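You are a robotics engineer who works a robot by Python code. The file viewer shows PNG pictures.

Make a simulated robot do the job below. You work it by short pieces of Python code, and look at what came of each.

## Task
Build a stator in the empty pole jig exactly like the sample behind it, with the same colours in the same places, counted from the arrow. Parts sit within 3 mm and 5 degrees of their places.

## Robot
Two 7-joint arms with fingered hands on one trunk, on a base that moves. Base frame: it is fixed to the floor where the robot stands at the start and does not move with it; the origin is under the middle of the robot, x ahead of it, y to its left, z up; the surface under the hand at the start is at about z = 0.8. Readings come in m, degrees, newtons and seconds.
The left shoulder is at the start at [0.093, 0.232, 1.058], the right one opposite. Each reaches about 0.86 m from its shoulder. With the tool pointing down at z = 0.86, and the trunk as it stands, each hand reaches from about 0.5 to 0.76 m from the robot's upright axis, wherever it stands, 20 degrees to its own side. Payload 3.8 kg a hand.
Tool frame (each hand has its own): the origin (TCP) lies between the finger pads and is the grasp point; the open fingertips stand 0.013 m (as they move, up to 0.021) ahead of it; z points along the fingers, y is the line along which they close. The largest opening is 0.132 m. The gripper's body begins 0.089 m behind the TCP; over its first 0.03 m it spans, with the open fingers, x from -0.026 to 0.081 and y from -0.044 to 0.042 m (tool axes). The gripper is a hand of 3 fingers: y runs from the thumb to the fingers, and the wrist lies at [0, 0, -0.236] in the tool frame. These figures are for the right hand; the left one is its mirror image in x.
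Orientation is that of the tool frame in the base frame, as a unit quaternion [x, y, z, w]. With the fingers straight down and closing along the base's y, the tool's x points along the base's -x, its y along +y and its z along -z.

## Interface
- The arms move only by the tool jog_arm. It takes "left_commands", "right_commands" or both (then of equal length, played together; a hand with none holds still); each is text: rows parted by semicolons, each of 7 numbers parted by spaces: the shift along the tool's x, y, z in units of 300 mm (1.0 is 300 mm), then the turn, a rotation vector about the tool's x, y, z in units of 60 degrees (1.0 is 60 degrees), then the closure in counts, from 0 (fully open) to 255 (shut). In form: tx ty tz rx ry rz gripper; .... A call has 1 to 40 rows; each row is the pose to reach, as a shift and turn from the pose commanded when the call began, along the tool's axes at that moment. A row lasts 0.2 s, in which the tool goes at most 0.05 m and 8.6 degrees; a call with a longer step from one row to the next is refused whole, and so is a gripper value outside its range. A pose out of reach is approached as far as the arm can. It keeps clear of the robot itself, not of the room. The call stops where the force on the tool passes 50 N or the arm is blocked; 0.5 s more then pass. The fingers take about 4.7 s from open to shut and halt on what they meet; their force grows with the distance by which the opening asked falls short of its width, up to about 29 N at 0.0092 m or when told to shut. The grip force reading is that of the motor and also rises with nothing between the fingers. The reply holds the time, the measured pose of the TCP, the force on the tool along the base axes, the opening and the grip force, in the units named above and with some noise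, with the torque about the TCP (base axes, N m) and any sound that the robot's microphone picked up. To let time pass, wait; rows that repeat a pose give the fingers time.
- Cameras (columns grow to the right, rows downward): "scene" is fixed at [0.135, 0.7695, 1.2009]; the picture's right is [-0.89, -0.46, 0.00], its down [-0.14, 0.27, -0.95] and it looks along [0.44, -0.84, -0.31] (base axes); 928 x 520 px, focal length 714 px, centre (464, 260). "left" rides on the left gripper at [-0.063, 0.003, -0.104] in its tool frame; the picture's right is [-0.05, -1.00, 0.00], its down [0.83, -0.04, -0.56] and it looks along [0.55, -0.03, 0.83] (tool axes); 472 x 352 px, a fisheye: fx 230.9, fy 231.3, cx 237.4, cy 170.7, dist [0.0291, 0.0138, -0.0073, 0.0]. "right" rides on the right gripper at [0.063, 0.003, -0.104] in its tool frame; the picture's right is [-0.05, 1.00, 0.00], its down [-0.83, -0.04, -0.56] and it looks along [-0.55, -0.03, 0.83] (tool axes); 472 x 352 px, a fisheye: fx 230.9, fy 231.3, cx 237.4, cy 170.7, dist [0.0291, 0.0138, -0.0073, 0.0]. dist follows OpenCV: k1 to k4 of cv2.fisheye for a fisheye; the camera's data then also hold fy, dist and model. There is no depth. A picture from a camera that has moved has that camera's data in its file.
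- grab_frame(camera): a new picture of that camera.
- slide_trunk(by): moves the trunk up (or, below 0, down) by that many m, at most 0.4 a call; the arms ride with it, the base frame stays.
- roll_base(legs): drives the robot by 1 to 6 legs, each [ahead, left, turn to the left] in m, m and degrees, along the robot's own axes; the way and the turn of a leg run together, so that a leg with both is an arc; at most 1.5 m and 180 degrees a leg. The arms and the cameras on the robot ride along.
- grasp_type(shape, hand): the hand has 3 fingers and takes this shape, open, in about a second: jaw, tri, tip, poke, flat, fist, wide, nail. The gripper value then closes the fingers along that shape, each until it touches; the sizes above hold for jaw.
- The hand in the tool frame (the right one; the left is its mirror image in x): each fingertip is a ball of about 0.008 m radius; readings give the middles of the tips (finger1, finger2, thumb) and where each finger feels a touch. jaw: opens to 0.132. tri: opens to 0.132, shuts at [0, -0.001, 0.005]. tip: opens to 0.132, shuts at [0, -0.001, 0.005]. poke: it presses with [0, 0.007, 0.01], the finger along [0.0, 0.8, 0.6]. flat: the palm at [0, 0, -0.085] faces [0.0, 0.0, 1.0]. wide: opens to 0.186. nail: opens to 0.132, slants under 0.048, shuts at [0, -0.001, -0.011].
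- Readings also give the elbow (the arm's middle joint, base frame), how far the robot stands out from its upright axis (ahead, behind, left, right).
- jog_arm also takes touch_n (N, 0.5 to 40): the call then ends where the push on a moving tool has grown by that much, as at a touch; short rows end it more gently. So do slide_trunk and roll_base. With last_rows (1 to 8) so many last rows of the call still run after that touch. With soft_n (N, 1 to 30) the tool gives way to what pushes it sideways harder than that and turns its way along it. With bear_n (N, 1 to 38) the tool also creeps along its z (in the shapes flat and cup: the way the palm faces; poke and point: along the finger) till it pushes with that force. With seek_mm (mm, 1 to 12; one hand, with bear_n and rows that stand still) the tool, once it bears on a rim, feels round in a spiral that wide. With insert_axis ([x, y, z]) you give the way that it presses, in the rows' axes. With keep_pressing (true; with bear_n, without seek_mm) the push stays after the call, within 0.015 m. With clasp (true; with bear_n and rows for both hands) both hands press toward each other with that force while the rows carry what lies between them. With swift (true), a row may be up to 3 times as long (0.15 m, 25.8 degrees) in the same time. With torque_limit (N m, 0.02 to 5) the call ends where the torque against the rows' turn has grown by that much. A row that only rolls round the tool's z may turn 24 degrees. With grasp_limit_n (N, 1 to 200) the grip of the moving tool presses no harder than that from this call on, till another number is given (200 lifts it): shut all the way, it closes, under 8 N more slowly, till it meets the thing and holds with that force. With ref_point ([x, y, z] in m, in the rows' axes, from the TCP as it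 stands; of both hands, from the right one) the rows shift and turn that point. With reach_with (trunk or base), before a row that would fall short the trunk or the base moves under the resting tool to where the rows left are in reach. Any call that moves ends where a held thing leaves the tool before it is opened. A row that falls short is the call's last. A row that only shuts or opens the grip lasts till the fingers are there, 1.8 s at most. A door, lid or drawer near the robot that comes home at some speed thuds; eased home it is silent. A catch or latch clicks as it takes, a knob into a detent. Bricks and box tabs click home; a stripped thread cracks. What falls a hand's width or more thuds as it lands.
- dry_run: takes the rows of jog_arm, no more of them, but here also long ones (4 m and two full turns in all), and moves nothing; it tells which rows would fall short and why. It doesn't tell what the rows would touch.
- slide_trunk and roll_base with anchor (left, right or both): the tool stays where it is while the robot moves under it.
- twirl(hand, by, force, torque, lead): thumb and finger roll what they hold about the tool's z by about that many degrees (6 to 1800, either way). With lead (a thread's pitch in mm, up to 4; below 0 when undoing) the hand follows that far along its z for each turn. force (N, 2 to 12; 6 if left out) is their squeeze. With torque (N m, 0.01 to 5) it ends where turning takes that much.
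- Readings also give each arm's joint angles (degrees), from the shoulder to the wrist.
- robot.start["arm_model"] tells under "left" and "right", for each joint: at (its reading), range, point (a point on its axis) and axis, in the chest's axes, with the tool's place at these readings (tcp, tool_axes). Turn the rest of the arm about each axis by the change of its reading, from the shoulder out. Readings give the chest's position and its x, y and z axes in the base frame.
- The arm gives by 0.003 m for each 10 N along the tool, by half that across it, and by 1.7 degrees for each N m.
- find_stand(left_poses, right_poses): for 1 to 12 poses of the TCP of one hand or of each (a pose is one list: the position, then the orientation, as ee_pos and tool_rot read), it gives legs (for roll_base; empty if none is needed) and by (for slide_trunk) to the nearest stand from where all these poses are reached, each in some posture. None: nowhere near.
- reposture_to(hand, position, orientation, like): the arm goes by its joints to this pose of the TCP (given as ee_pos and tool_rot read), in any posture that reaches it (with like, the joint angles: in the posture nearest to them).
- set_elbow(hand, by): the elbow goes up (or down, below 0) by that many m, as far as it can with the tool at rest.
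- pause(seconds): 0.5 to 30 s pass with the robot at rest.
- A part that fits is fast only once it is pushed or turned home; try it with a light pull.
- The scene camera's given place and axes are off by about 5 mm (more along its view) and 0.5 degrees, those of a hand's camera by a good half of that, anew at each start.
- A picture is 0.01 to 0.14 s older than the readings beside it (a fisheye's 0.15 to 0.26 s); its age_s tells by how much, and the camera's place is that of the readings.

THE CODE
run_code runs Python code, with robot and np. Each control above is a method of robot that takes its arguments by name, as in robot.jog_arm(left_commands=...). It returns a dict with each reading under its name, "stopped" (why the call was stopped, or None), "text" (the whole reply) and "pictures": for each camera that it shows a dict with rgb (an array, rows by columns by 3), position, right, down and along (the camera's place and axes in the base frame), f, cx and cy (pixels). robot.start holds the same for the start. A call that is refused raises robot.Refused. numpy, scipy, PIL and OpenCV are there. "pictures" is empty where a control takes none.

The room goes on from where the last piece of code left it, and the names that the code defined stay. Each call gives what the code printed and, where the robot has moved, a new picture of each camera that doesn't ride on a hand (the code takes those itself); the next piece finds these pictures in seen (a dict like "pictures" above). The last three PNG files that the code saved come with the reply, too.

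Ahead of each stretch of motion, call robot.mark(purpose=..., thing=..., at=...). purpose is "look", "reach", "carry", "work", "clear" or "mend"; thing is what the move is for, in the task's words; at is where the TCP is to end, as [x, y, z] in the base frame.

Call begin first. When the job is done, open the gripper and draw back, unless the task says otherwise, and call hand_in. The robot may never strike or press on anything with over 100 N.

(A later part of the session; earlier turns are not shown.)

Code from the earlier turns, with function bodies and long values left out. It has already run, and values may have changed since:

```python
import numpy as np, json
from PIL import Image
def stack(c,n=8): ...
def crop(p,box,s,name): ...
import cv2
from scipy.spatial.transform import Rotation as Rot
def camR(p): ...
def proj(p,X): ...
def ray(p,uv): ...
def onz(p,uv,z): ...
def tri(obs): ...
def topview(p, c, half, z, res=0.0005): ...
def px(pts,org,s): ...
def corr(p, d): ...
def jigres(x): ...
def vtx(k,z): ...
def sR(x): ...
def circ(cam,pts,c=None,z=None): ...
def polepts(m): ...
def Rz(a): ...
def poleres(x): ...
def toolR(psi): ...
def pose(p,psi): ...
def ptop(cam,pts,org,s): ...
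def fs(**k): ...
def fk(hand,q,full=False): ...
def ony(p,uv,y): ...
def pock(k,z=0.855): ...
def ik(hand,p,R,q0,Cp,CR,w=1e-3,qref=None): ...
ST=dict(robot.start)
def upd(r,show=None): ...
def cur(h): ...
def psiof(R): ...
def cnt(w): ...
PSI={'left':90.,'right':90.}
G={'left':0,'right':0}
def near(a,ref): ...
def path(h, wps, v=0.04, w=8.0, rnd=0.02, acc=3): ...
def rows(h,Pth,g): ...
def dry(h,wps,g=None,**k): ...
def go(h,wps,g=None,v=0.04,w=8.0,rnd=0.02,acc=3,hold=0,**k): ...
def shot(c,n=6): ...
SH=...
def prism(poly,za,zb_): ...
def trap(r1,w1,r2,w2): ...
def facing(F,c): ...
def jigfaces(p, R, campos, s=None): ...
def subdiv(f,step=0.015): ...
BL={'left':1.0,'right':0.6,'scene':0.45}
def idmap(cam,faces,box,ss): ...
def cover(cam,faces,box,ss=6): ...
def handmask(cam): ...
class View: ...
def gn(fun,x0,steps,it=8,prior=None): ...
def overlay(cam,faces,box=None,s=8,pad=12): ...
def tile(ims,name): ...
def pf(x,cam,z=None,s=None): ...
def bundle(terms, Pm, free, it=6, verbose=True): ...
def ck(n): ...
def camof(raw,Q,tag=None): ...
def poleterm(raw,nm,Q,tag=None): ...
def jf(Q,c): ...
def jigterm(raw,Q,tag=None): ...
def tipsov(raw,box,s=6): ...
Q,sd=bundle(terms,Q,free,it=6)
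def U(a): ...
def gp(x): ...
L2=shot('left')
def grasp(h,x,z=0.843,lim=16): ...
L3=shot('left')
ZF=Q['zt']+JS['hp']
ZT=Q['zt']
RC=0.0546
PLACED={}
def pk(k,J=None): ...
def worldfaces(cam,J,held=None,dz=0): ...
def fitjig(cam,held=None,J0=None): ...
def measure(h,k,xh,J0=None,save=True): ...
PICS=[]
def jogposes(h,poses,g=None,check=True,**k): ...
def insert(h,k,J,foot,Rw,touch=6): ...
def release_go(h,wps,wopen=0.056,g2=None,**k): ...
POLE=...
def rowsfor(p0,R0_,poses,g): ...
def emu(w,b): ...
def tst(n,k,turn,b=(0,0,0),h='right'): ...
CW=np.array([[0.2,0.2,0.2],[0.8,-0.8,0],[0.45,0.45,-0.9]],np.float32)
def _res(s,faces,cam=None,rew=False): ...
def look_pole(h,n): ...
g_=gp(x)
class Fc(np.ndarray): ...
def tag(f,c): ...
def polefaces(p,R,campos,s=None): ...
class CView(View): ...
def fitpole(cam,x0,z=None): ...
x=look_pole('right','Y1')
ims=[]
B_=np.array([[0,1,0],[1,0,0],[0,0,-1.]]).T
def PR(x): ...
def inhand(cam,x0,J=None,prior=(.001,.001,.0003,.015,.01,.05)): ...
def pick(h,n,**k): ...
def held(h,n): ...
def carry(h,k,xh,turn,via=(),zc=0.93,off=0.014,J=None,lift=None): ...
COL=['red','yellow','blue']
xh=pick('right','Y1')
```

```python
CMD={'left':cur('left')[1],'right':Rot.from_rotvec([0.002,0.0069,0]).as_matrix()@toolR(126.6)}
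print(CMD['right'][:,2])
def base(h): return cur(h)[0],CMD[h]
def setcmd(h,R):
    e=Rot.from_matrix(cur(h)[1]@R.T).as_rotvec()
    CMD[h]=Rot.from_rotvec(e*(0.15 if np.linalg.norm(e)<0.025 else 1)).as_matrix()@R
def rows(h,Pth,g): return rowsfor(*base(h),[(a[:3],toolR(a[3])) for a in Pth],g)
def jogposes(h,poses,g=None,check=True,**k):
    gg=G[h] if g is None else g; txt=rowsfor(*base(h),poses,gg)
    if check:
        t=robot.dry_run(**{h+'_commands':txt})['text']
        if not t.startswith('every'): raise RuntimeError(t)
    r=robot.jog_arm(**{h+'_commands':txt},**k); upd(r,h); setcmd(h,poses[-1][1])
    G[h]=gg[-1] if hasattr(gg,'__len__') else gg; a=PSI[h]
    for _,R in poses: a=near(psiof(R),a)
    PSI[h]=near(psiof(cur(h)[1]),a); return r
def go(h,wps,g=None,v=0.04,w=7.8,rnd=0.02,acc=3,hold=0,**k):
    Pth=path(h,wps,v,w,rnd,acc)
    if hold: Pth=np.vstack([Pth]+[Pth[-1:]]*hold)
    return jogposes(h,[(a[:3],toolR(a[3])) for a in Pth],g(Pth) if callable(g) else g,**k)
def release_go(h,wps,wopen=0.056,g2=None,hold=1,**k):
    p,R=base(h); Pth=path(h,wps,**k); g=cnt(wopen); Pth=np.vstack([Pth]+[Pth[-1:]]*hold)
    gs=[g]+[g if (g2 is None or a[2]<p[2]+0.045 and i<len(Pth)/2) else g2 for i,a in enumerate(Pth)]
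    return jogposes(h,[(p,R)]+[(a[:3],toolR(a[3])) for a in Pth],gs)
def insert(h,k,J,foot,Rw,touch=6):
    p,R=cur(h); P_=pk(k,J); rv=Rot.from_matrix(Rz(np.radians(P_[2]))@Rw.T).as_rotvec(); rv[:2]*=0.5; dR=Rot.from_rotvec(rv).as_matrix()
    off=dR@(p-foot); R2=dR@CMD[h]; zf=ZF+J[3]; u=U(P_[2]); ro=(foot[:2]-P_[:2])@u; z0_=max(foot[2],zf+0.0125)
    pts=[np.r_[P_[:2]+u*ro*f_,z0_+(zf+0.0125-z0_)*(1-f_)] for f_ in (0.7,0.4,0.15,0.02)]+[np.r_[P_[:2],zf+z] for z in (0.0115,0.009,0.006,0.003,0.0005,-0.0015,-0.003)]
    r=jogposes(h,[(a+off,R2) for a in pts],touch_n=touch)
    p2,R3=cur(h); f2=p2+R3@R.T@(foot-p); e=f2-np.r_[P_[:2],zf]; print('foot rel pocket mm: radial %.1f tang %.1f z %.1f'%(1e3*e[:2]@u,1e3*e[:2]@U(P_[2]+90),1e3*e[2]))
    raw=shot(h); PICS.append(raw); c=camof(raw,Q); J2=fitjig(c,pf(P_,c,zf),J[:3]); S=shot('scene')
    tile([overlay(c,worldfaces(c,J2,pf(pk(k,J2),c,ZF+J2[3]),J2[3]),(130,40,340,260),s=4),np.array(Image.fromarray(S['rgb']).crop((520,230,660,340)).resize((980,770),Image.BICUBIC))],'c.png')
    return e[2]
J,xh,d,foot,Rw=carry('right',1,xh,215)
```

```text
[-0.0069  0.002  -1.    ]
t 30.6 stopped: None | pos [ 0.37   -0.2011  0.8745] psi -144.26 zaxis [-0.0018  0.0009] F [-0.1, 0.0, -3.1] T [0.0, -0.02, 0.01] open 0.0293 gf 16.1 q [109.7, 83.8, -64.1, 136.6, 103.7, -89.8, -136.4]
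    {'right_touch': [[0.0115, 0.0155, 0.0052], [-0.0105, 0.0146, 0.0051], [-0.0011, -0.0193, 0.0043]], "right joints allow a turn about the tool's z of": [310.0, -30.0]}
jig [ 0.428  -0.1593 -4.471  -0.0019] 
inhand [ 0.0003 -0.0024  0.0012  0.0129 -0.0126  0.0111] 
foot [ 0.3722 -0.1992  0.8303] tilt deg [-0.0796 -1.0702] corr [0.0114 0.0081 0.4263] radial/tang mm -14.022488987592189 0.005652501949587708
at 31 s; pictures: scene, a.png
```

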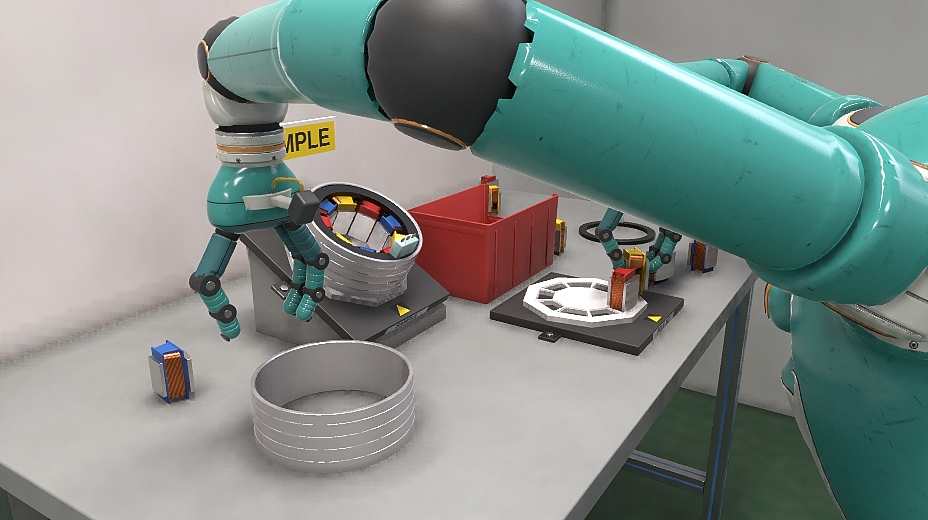

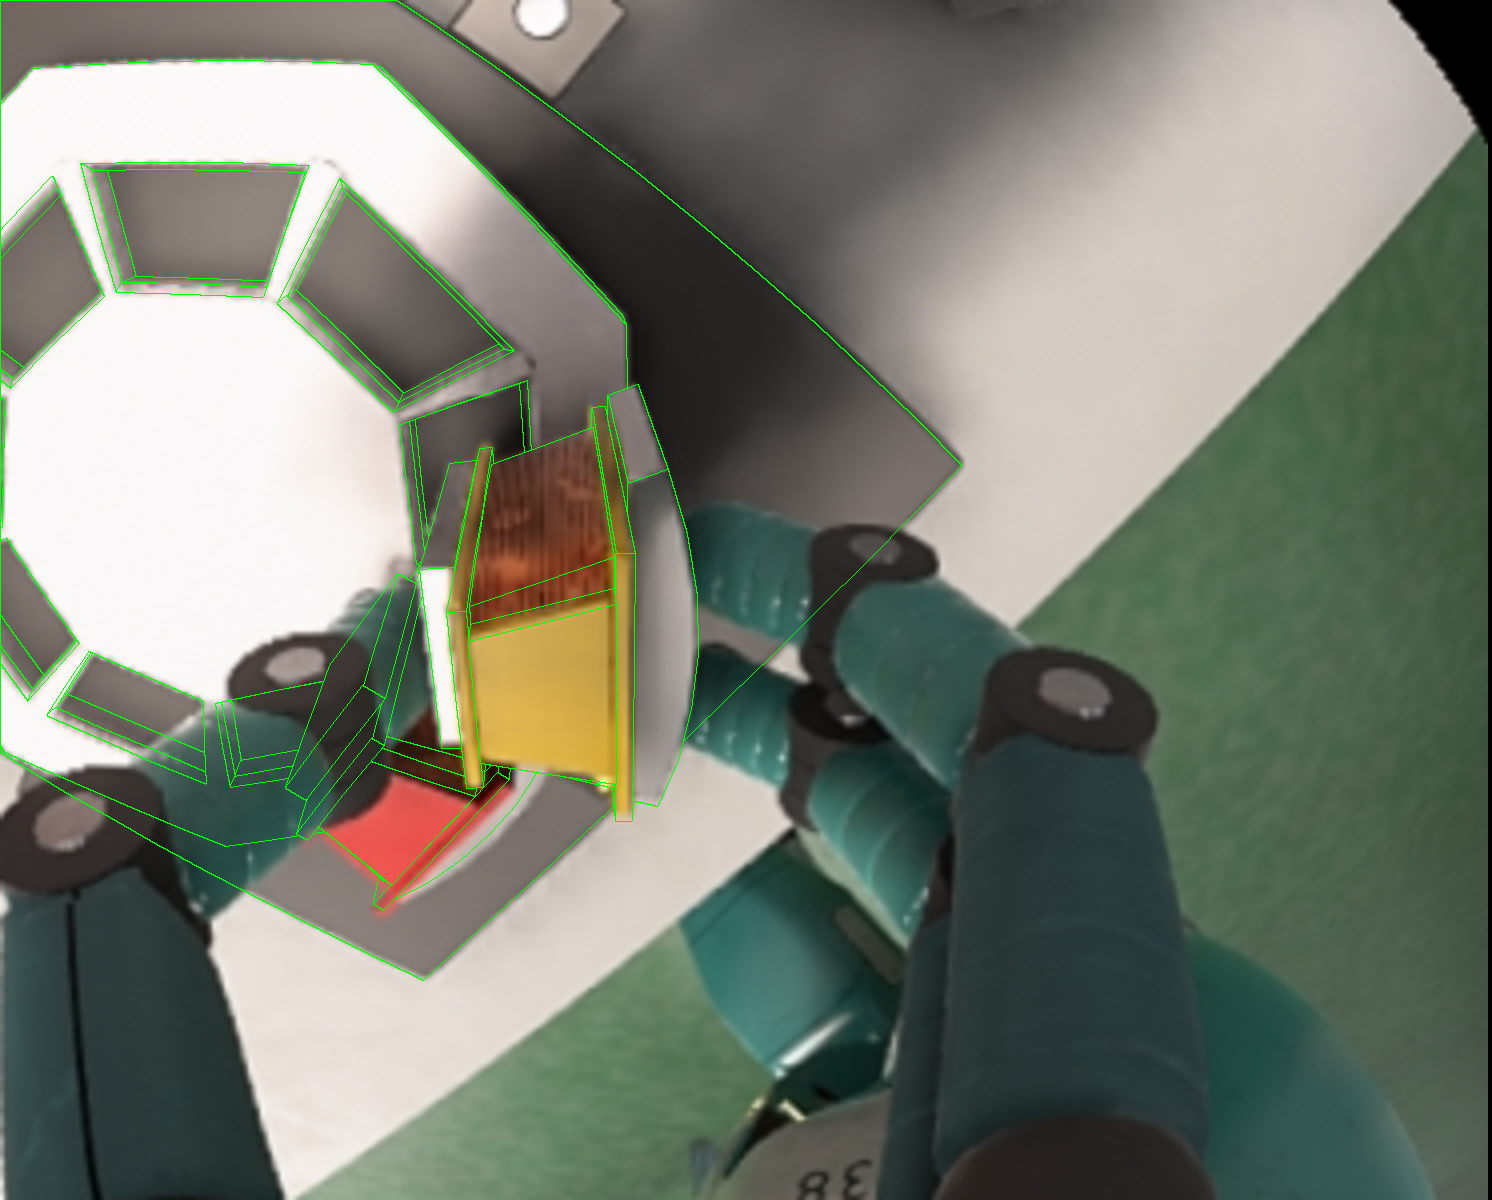

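```python
dz=insert('right',1,J,foot,Rw)
```

```text
t 33.3 stopped: stopped in row 11 (right hand): the force on the tool changed by as much as was asked; the commanded pose now lies on the row's line, as far along as the tool got | pos [ 0.382  -0.1931  0.8584] psi -143.75 zaxis [ 0.0018 -0.0054] F [-0.7, -0.4, -1.1] T [-0.01, 0.04, -0.02] open 0.0293 gf 15.5 q [108.1, 80.5, -65.5, 134.8, 100.0, -89.6, -136.1]
    {'right_touch': [[0.0115, 0.0156, 0.0053], [-0.0102, 0.0143, 0.0048], [-0.0001, -0.0192, 0.0045]], "right joints allow a turn about the tool's z of": [310.0, -30.0], 'stopped in row 11 (right hand)': "the force on the tool changed by as much as was asked; the commanded pose now lies on the row's line, as far along as the tool got"}
foot rel pocket mm: radial -0.4 tang 0.7 z 3.9
at 33 s; pictures: scene, c.png
```

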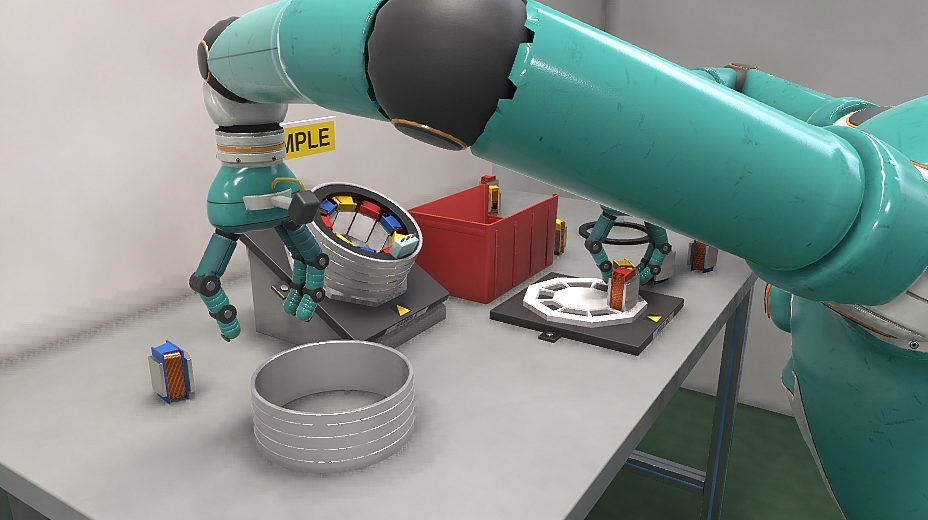

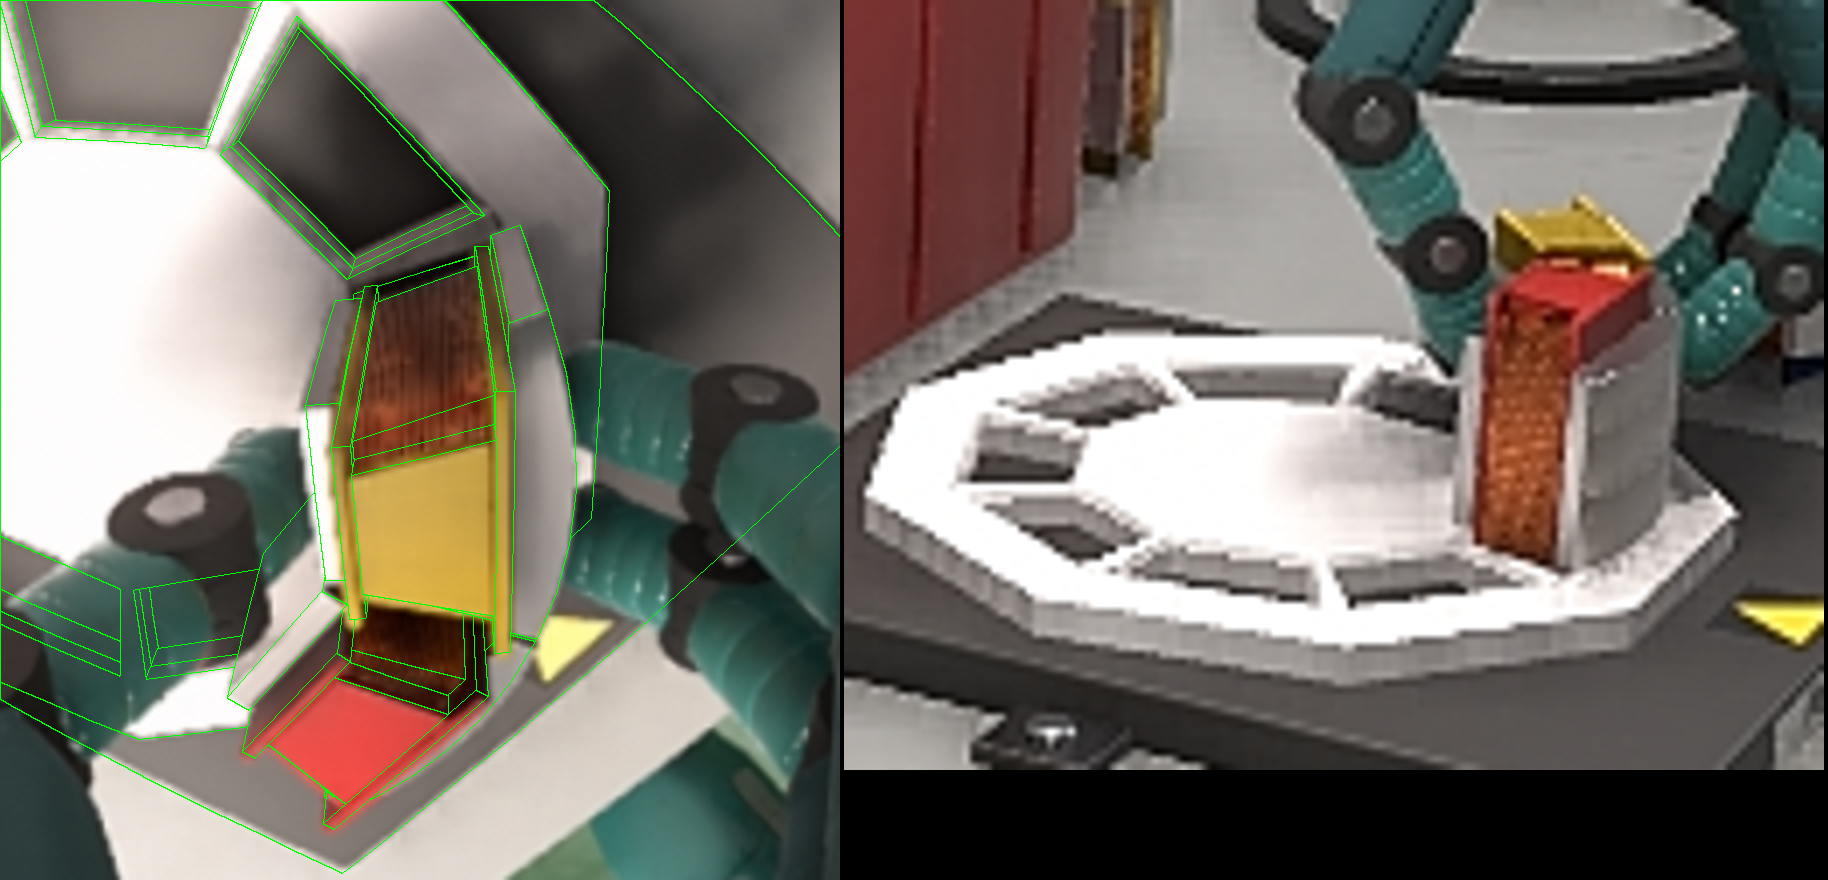

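```python
def next_pole(h,k,n,turn,col,via=(),zc=0.92,wopen=0.056,off=0.0,g2=None):
    PLACED[k]=COL[k%3]; x=POLE[n]; g_=gp(x)+off*U(x[2]); a=near(x[2],turn); p,R=base(h)
    robot.mark(purpose='clear',thing=COL[k%3]+' pole',at=[float(p[0]),float(p[1]),zc])
    jogposes(h,[(p,R)],cnt(wopen))
    robot.mark(purpose='reach',thing=col+' pole',at=[float(g_[0]),float(g_[1]),0.843])
    go(h,[(p[0],p[1],zc,PSI[h])]+list(via)+[(*g_,zc-0.005,a),(*g_,0.884,a)],hold=1,g=None if g2 is None else (lambda P_:[cnt(wopen)]*4+[g2]*(len(P_)-4)))
    return look_pole(h,n)
x=next_pole('right',1,'B1',160,'blue')
```

```text
t 34.5 stopped: None | pos [ 0.3821 -0.1931  0.8584] psi -143.74 zaxis [ 0.0044 -0.0045] F [0.5, -0.1, -0.3] T [-0.02, 0.0, 0.04] open 0.0545 gf 0.0 q [108.0, 80.5, -65.4, 134.9, 99.9, -89.5, -136.1]
    {'left_mean force': [0.08, 0.07, -0.14], 'right_mean force': [-0.28, -0.32, -0.2], "right joints allow a turn about the tool's z of": [310.0, -30.0]}
t 37.2 stopped: None | pos [ 0.367  -0.3419  0.8828] psi 159.80 zaxis [-0.0011  0.0016] F [-0.2, 0.7, 0.4] T [-0.03, -0.01, 0.05] open 0.0552 gf 0.1 q [100.7, 112.1, -63.5, 132.9, 107.5, -84.2, -112.8]
    {"right joints allow a turn about the tool's z of": [280.0, -60.0]}
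B1 [  0.3681  -0.3447 159.7711] moved [-0.0015 -0.001   0.1523] rms 6.4
at 37 s; pictures: scene, a.png
```

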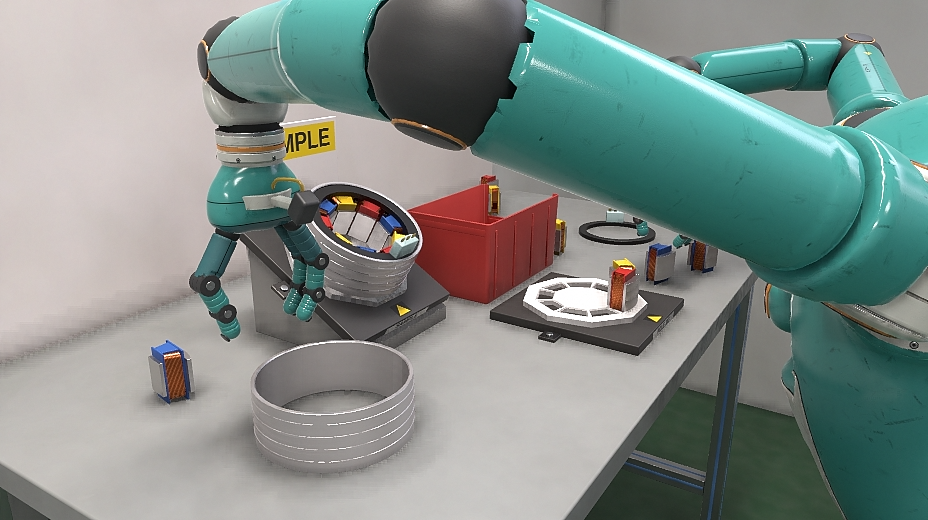

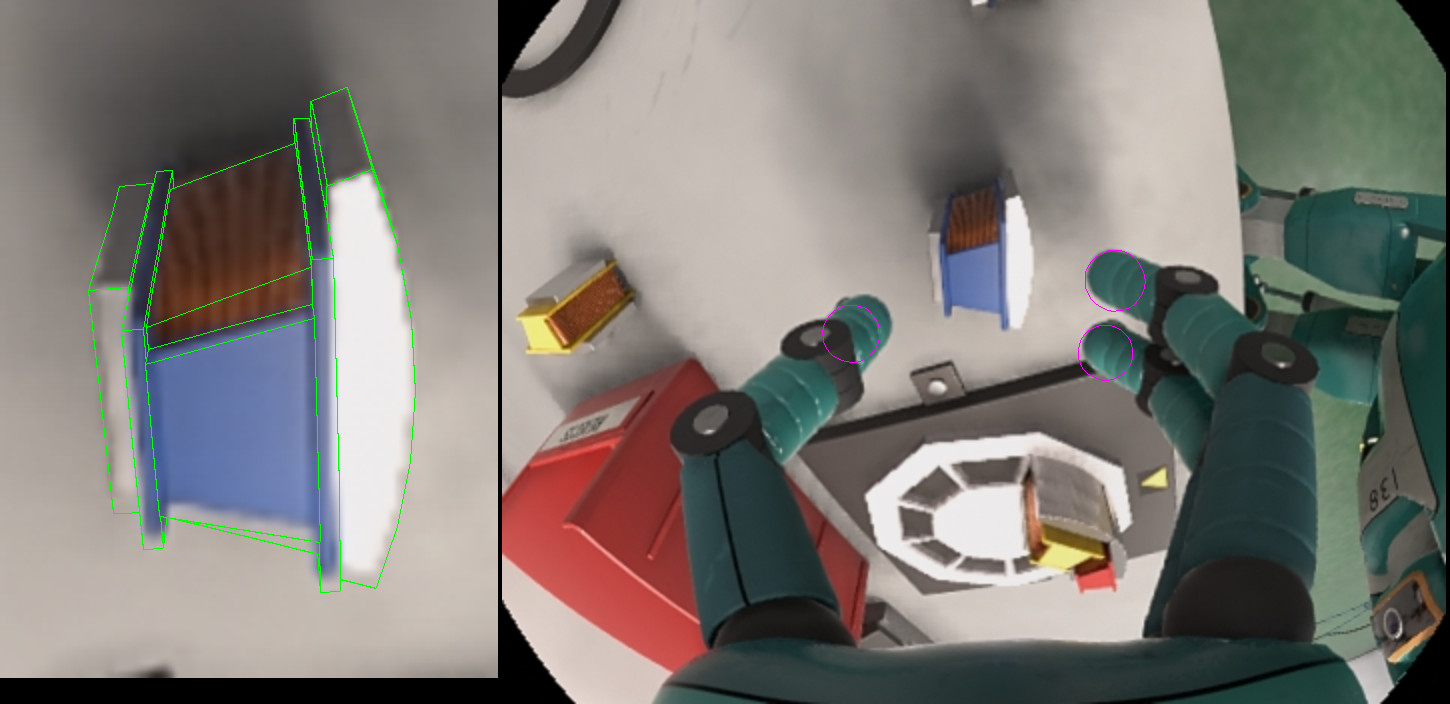

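```python
def refine(c,x,z=None,freez=True):
    z=ZT if z is None else z; v=View(c,pf(x,c,z),4); v.chroma=False; d=np.linalg.norm(c['position']-[x[0],x[1],z])/c['f']*0.4
    return gn(lambda x,rew:v.res(pf(x,c,x[3]),rew=rew),np.r_[x[:3],z],[d,d,d/0.02*57,2*d],it=12,prior=np.array([.005,.005,5,.005 if freez else 1e-5]))
print([(i,p['name'],p['tcp'][0]) for i,p in enumerate(PICS)])
ims=[]
for i,n in ((3,'Y1'),(4,'Y1'),(7,'B1')):
    c=camof(PICS[i],Q); x_,e=fitpole(c,POLE[n]); x4=refine(c,x_); print(x_,x4); ims.append(overlay(c,pf(x4,c,x4[3]),s=6))
tile(ims,'a.png')
c=camof(PICS[7],Q); print(fitjig(c)); print(fitpole(c,POLE['Y2']))
crop(PICS[7],(0,110,150,300),7,'b.png')
```

```text
[(0, 'left', array([ 0.3728, -0.1559,  0.8701])), (1, 'left', array([ 0.3738, -0.157 ,  0.8573])), (2, 'right', array([ 0.3018, -0.3203,  1.0698])), (3, 'right', array([ 0.2997, -0.7201,  0.8837])), (4, 'right', array([ 0.2997, -0.7201,  0.8837])), (5, 'right', array([ 0.3025, -0.7253,  0.8439])), (6, 'right', array([ 0.37  , -0.2011,  0.8745])), (7, 'right', array([ 0.382 , -0.1931,  0.8584])), (8, 'right', array([ 0.367 , -0.3419,  0.8828]))]
[  0.3034  -0.7273 126.5314] [  0.3035  -0.7273 125.652    0.7996]
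[  0.3034  -0.7273 126.5163] [  0.3035  -0.7273 125.5745   0.7994]
[  0.3681  -0.3447 159.7711] [  0.3673  -0.3448 159.1986   0.8001]
[ 0.4272 -0.1602 -4.339  -0.0018]
Traceback (most recent call last):
  File "code32", line 10, in <module>
    c=camof(PICS[7],Q); print(fitjig(c)); print(fitpole(c,POLE['Y2']))
                                                ~~~~~~~^^^^^^^^^^^^^^
  File "code27", line 25, in fitpole
    v=CView(cam,pf(x,cam,z),pad); v.sig=sig; d=np.linalg.norm(cam['position']-[x[0],x[1],z])/cam['f']*0.4
  File "code13", line 71, in __init__
    m=cv2.dilate((idmap(cam,faces,b_,1)>0).astype(np.uint8),cv2.getStructuringElement(cv2.MORPH_ELLIPSE,(2*pad+1,)*2))>0
                  ~~~~~^^^^^^^^^^^^^^^^
  File "code13", line 51, in idmap
    x0,y0,x1,y1=box; im=np.zeros(((y1-y0)*ss,(x1-x0)*ss),np.int32)
                        ~~~~~~~~^^^^^^^^^^^^^^^^^^^^^^^^^^^^^^^^^^
ValueError: negative dimensions are not allowed
at 37 s; pictures: a.png
```

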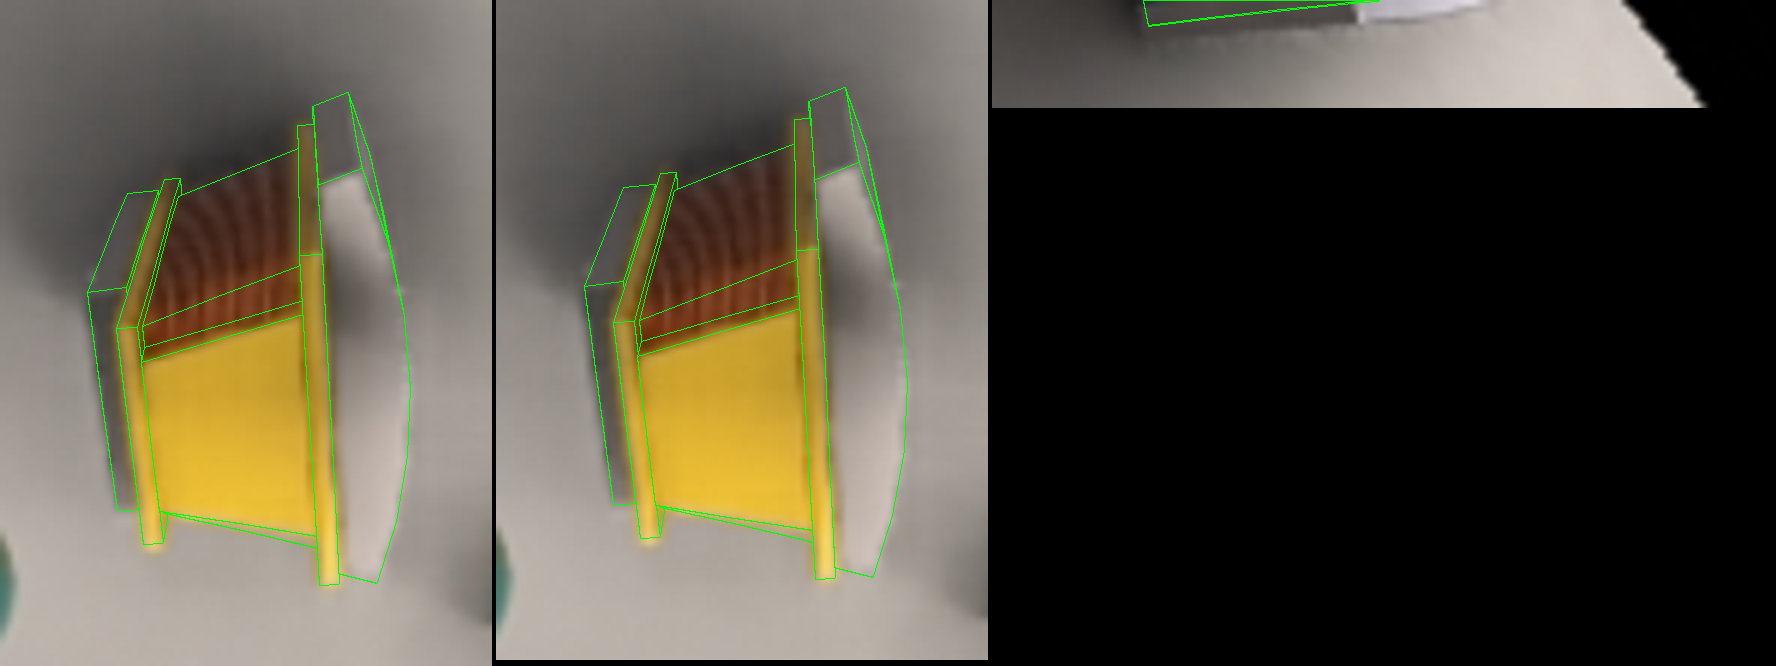

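```python
ims=[]
for i,n in ((5,'Y1'),(8,'B1'),(8,'Y2')):
    c=camof(PICS[i],Q); x_,e=fitpole(c,POLE[n]); x4=refine(c,x_); print(x_,x4); ims.append(overlay(c,pf(x4,c,x4[3]),s=6))
tile(ims,'a.png')
c=camof(PICS[8],Q); print(fitjig(c))
crop(PICS[8],(0,110,150,300),7,'b.png')
```

```text
[  0.3028  -0.7285 126.333 ] [  0.3033  -0.7282 125.6406   0.7978]
[  0.3681  -0.3447 159.9199] [  0.3686  -0.3431 159.477    0.7942]
[ 0.5592 -0.4067 67.1433] [ 0.5647 -0.4065 68.58    0.7954]
[ 0.4295 -0.1616 -4.749  -0.0047]
at 37 s; pictures: a.png, b.png
```

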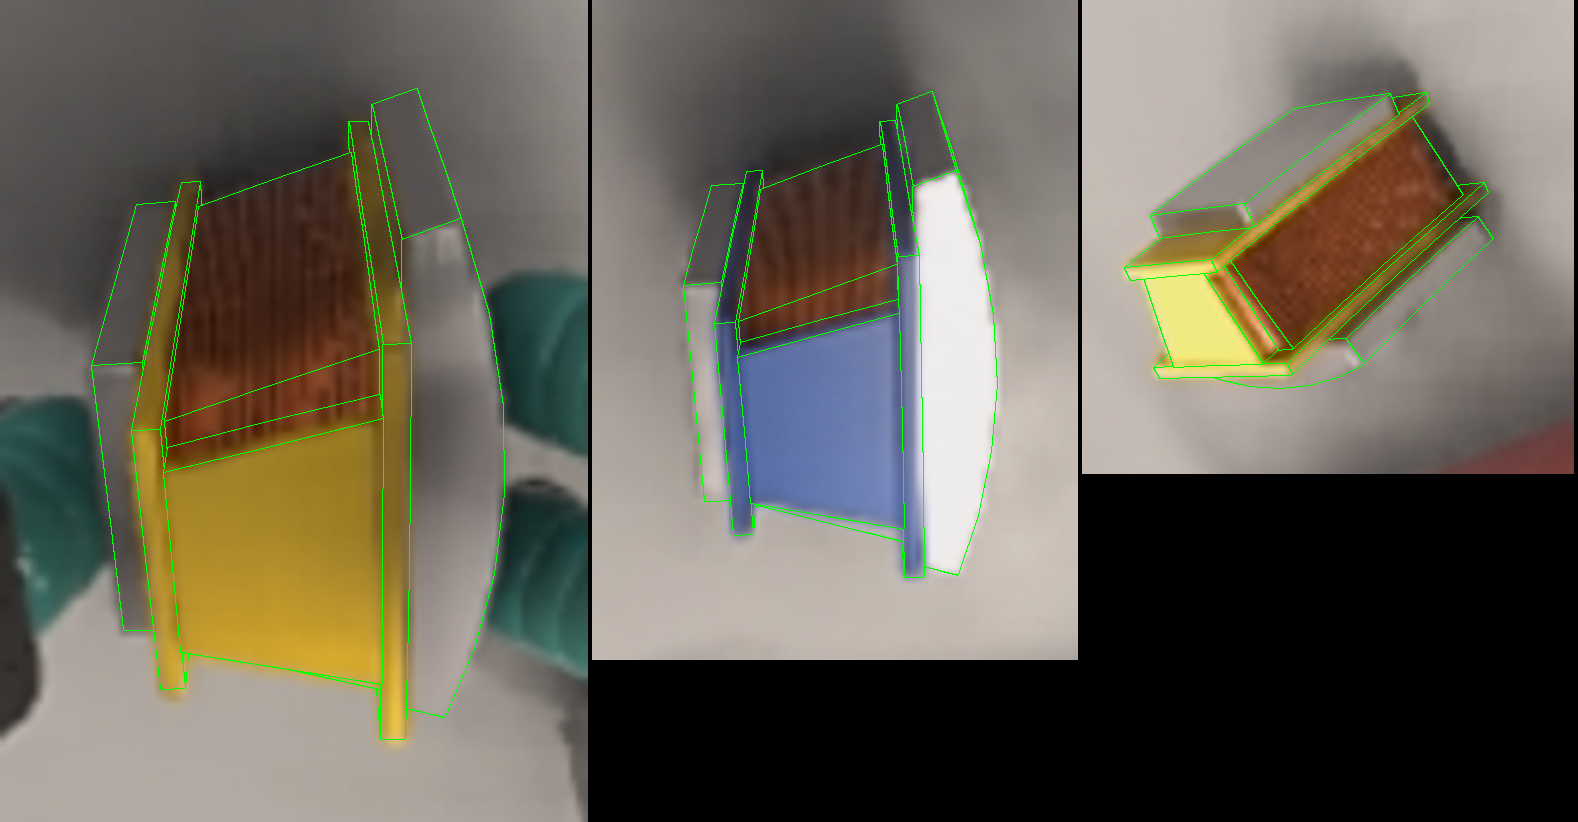

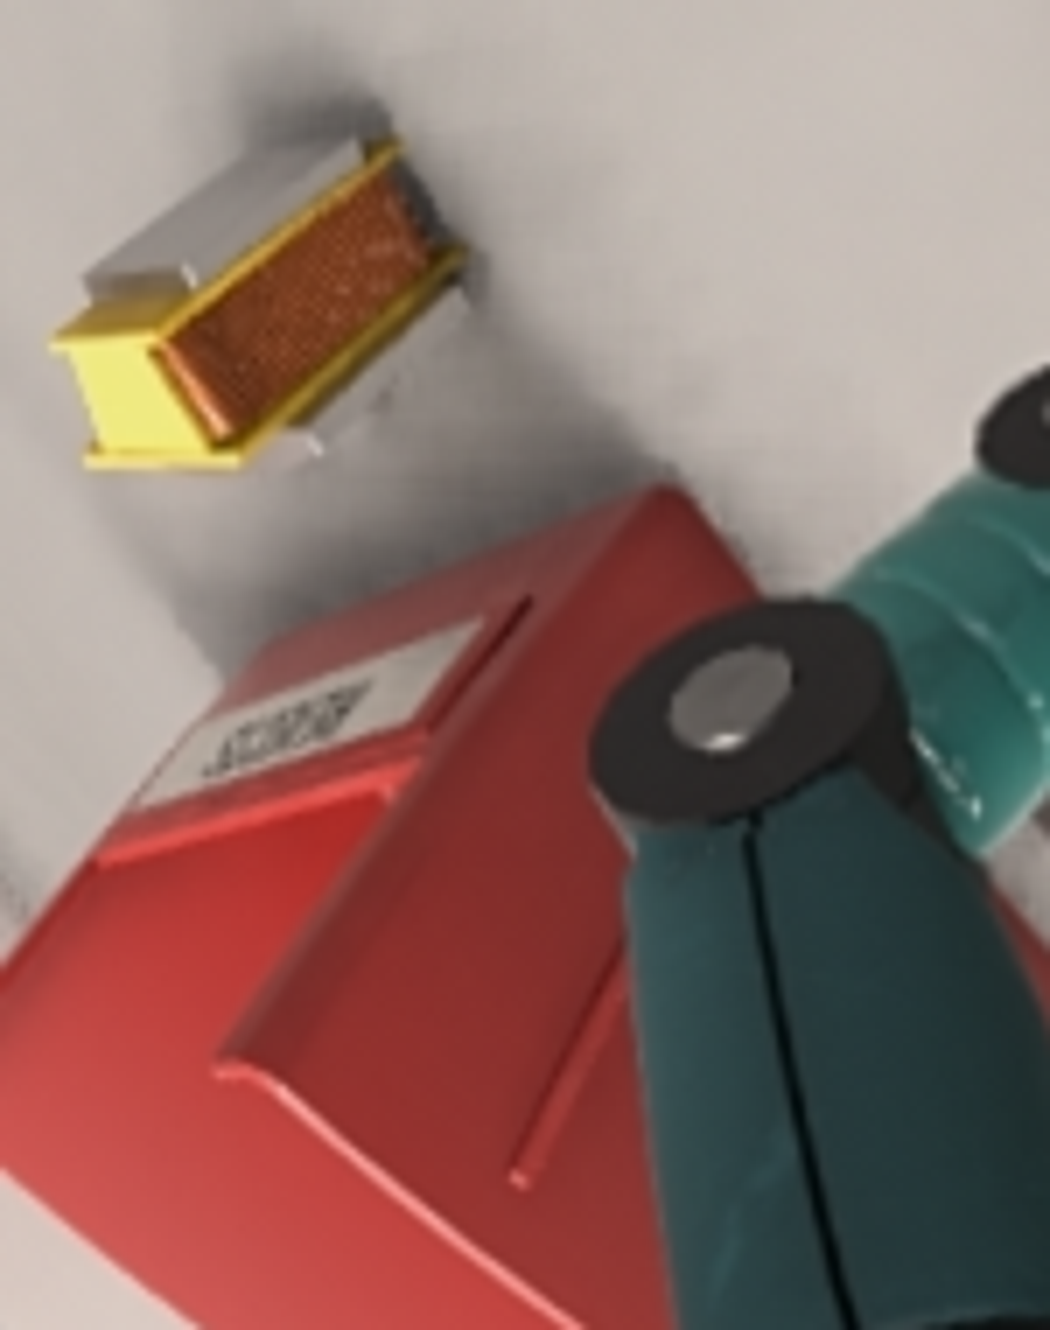

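```python
POLE['B1']=np.array([0.3686,-0.3431,159.6])
def look_pole(h,n):
    raw=shot(h); PICS.append(raw); c=camof(raw,Q); x,e=fitpole(c,POLE[n]); x4=refine(c,x); xx,e=fitpole(c,x4,x4[3]); x=(xx+x4[:3])/2
    print(n,x,'z',x4[3],'moved',x-POLE[n],'rms',round(e,1)); POLE[n]=x
    tile([overlay(c,pf(x,c,x4[3]),s=6),tipsov(raw,(0,0,472,352),2)],'a.png'); return x
def next_pole(h,k,n,turn,col,via=(),zc=0.92,wopen=0.056,off=0.0,g2=None,zh=0.884):
    PLACED[k]=COL[k%3]; x=POLE[n]; g_=gp(x)+off*U(x[2]); a=near(x[2],turn); p,R=base(h)
    robot.mark(purpose='clear',thing=COL[k%3]+' pole',at=[float(p[0]),float(p[1]),zc])
    jogposes(h,[(p,R)],cnt(wopen))
    robot.mark(purpose='reach',thing=col+' pole',at=[float(g_[0]),float(g_[1]),0.843])
    go(h,[(p[0],p[1],zc,PSI[h])]+list(via)+[(*g_,zc-0.005,a),(*g_,zh,a)],hold=2,g=None if g2 is None else (lambda P_:[cnt(wopen)]*4+[g2]*(len(P_)-4)))
    return look_pole(h,n)
def carry(h,k,xh,turn,via=(),zc=0.93,off=0.014,J=None,lift=None):
    P_=pk(k,J); a=near(P_[2],turn); t_=P_[:2]-(toolR(a)@PR(xh)[0])[:2]; p,_=cur(h); o=t_+off*U(a); o2=t_+off*1.5*U(a)
    robot.mark(purpose='carry',thing=COL[k%3]+' pole',at=[float(t_[0]),float(t_[1]),0.857])
    go(h,[lift or (p[0],p[1],zc,PSI[h])]+list(via)+[(*o2,zc,a),(*o,0.875,a)],v=0.04,hold=2)
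    return measure(h,k,xh,None if J is None else J[:3])
def measure(h,k,xh,J0=None,save=True):
    raw=shot(h); c=camof(raw,Q); PICS.append(raw)
    J=fitjig(c,inhand(c,xh,prior=None)[2],J0); x,(t_,Rr),F=inhand(c,xh,J)
    p,R=raw['tcp']; foot=p+R@t_; Rw=R@Rr; a=np.degrees(np.arctan2(Rw[1,0],Rw[0,0])); P_=pk(k,J)
    d=np.r_[P_[:2]-foot[:2],near(P_[2]-a,0)]
    print('jig',J,'\ninhand',x,'\nfoot',foot,'tilt deg',np.degrees(Rw[:2,2]),'corr',d,'radial/tang mm %.1f %.1f'%(1e3*d[:2]@U(P_[2]),1e3*d[:2]@U(P_[2]+90)))
    if save: tile([overlay(c,worldfaces(c,J,F,J[3]),(130,0,472,300) if h=='left' else (0,0,340,300),s=4)],'a.png')
    return J,x,d,foot,Rw
xh=pick('right','B1')
if 0.026<ST['right_opening']<0.034:
    J,xh,d,foot,Rw=carry('right',5,xh,15,via=[(0.455,-0.24,0.935,70)],off=0.0)
```

```text
t 40.3 stopped: None | pos [ 0.3654 -0.3434  0.8436] psi 159.80 zaxis [-0.0011  0.0016] F [-1.1, 0.4, -0.9] T [-0.01, 0.01, 0.03] open 0.0291 gf 15.9 q [95.8, 111.2, -66.6, 134.4, 101.9, -78.2, -111.8]
    {'left_mean force': [0.03, -0.16, -0.06], 'right_mean force': [-0.23, 0.29, 0.06], 'right_touch': [[0.0107, 0.0146, 0.0058], [-0.0108, 0.0141, 0.0049], [0.0, -0.0201, 0.0043]], "right joints allow a turn about the tool's z of": [280.0, -60.0]}
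shift [0.0016 0.0003 0.0361] 
xh [-0.0022 -0.0043  0.0008  0.0016  0.0011  0.0028] 
x6 [-0.0024 -0.0044  0.0012  0.0043  0.0065  0.0037]
t 45.6 stopped: None | pos [ 0.4873 -0.1425  0.8736] psi 15.85 zaxis [0. 0.] F [0.0, -0.1, -3.4] T [-0.01, -0.01, 0.03] open 0.0291 gf 16.3 q [118.3, 66.0, -75.1, 109.4, 100.3, -89.8, 54.3]
    {'left_mean force': [-0.37, 0.0, 0.65], 'right_mean force': [0.1, -0.22, -3.36], 'right_touch': [[0.0115, 0.0139, 0.0045], [-0.0113, 0.0137, 0.0044], [0.0002, -0.0192, 0.0038]], "right joints allow a turn about the tool's z of": [120.0, -220.0]}
jig [ 0.4317 -0.1632 -4.2881 -0.0008] 
inhand [-0.0019 -0.0059  0.0008  0.0084  0.006   0.009 ] 
foot [ 0.4818 -0.1458  0.8298] tilt deg [ 0.5558 -0.1994] corr [ 0.0025 -0.0026  0.3774] radial/tang mm 1.7 -3.2
at 46 s; pictures: scene, b.png, a.png
```

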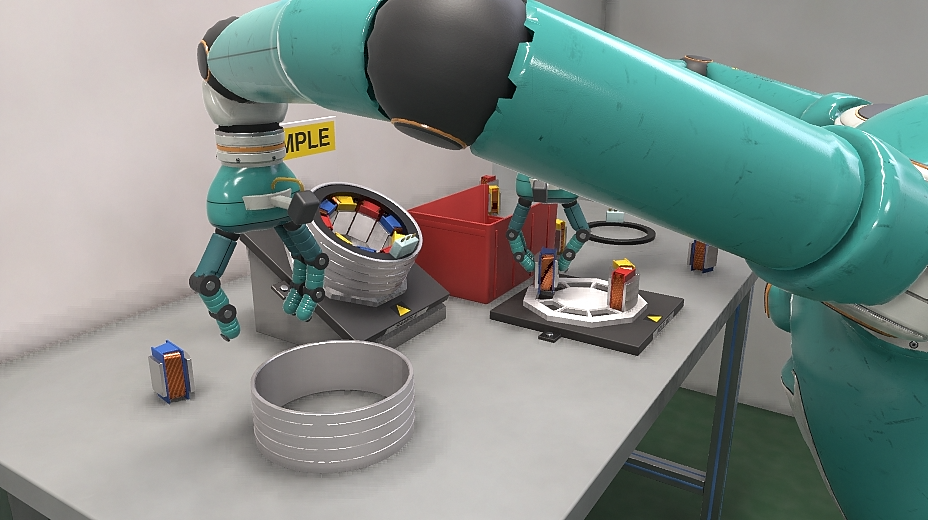

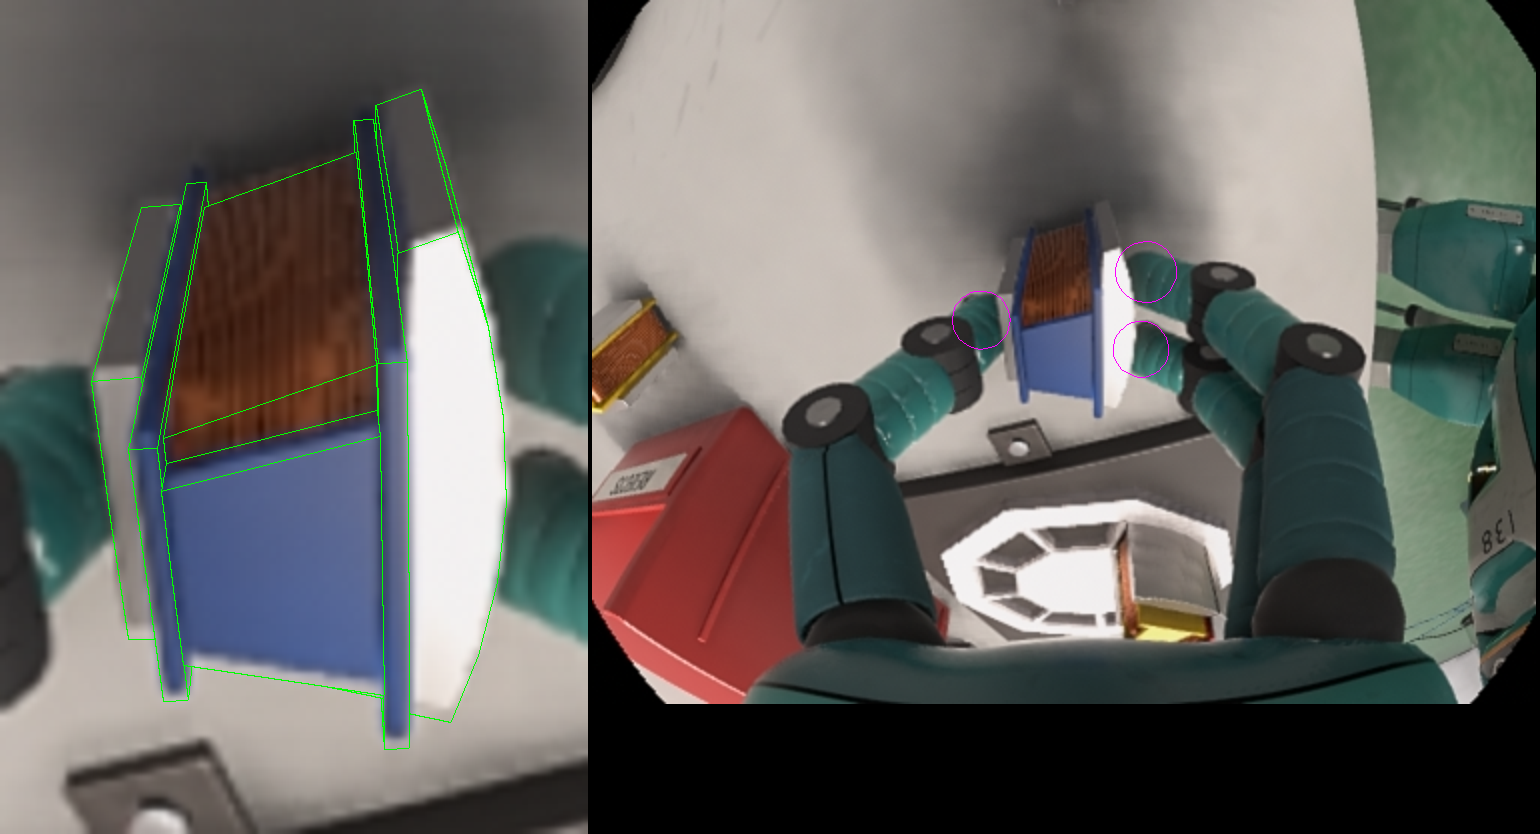

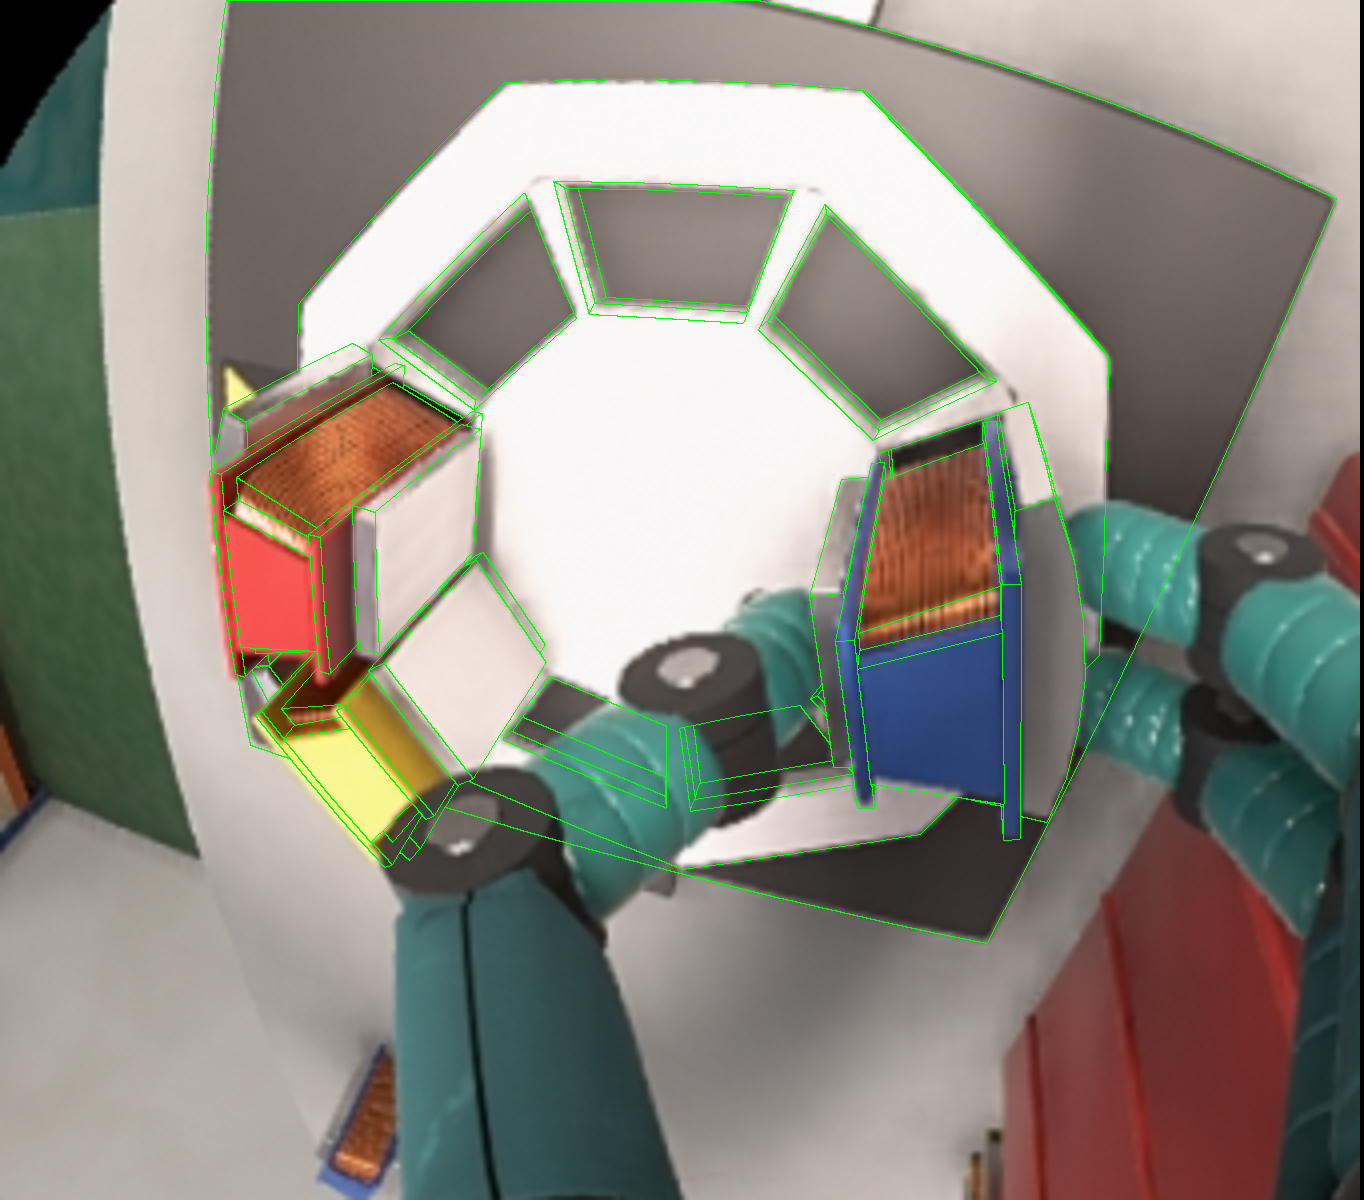

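```python
def inhand2(cam,x0,J,prior=(.002,.002,.0002,.004,.003,.02)):
    p,R=cam['tcp']
    def faces(x): t_,Rr=PR(x); return polefaces(p+R@t_,R@Rr,cam['position'])
    v=View(cam,faces(x0),3); v.chroma=False
    f=lambda x,rew:v.res(faces(x) if J is None else worldfaces(cam,J,faces(x),J[3]),rew=rew)
    s_=min([(np.abs(f(x0+[a,0,0,0,0,0],False)).sum(),a) for a in np.arange(-0.0015,0.0016,0.0005)])[1]
    x=gn(f,x0+[s_,0,0,0,0,0],[2e-4,2e-4,4e-4,.01,.01,.01],it=8,prior=np.array(prior))
    return x,PR(x),faces(x)
def measure(h,k,xh,J0=None,save=True):
    raw=shot(h); c=camof(raw,Q); PICS.append(raw)
    J=fitjig(c,inhand(c,xh,prior=None)[2],J0); x1,_,_=inhand(c,xh,J); x,(t_,Rr),F=inhand2(c,x1,J)
    p,R=raw['tcp']; foot=p+R@t_; Rw=R@Rr; a=np.degrees(np.arctan2(Rw[1,0],Rw[0,0])); P_=pk(k,J)
    d=np.r_[P_[:2]-foot[:2],near(P_[2]-a,0)]
    print('jig',J,'\ninhand',x1,'\n      ',x,'\nfoot',foot,'tilt deg',np.degrees(Rw[:2,2]),'corr',d,'radial/tang mm %.1f %.1f'%(1e3*d[:2]@U(P_[2]),1e3*d[:2]@U(P_[2]+90)))
    if save: tile([overlay(c,worldfaces(c,J,F,J[3]),(130,0,472,300) if h=='left' else (0,0,340,300),s=3),overlay(c,F,s=7,pad=8)],'a.png')
    return J,x,d,foot,Rw
J,xh,d,foot,Rw=measure('right',5,xh)
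```

```text
jig [ 0.4317 -0.1632 -4.3405 -0.0007] 
inhand [-0.0018 -0.006   0.0007  0.0101  0.0053  0.0114] 
       [-0.0015 -0.0056  0.0006  0.0092  0.0059  0.0181] 
foot [ 0.4818 -0.1453  0.83  ] tilt deg [ 0.5984 -0.1888] corr [ 0.0024 -0.0031  0.8461] radial/tang mm 1.5 -3.7
at 46 s; pictures: a.png
```

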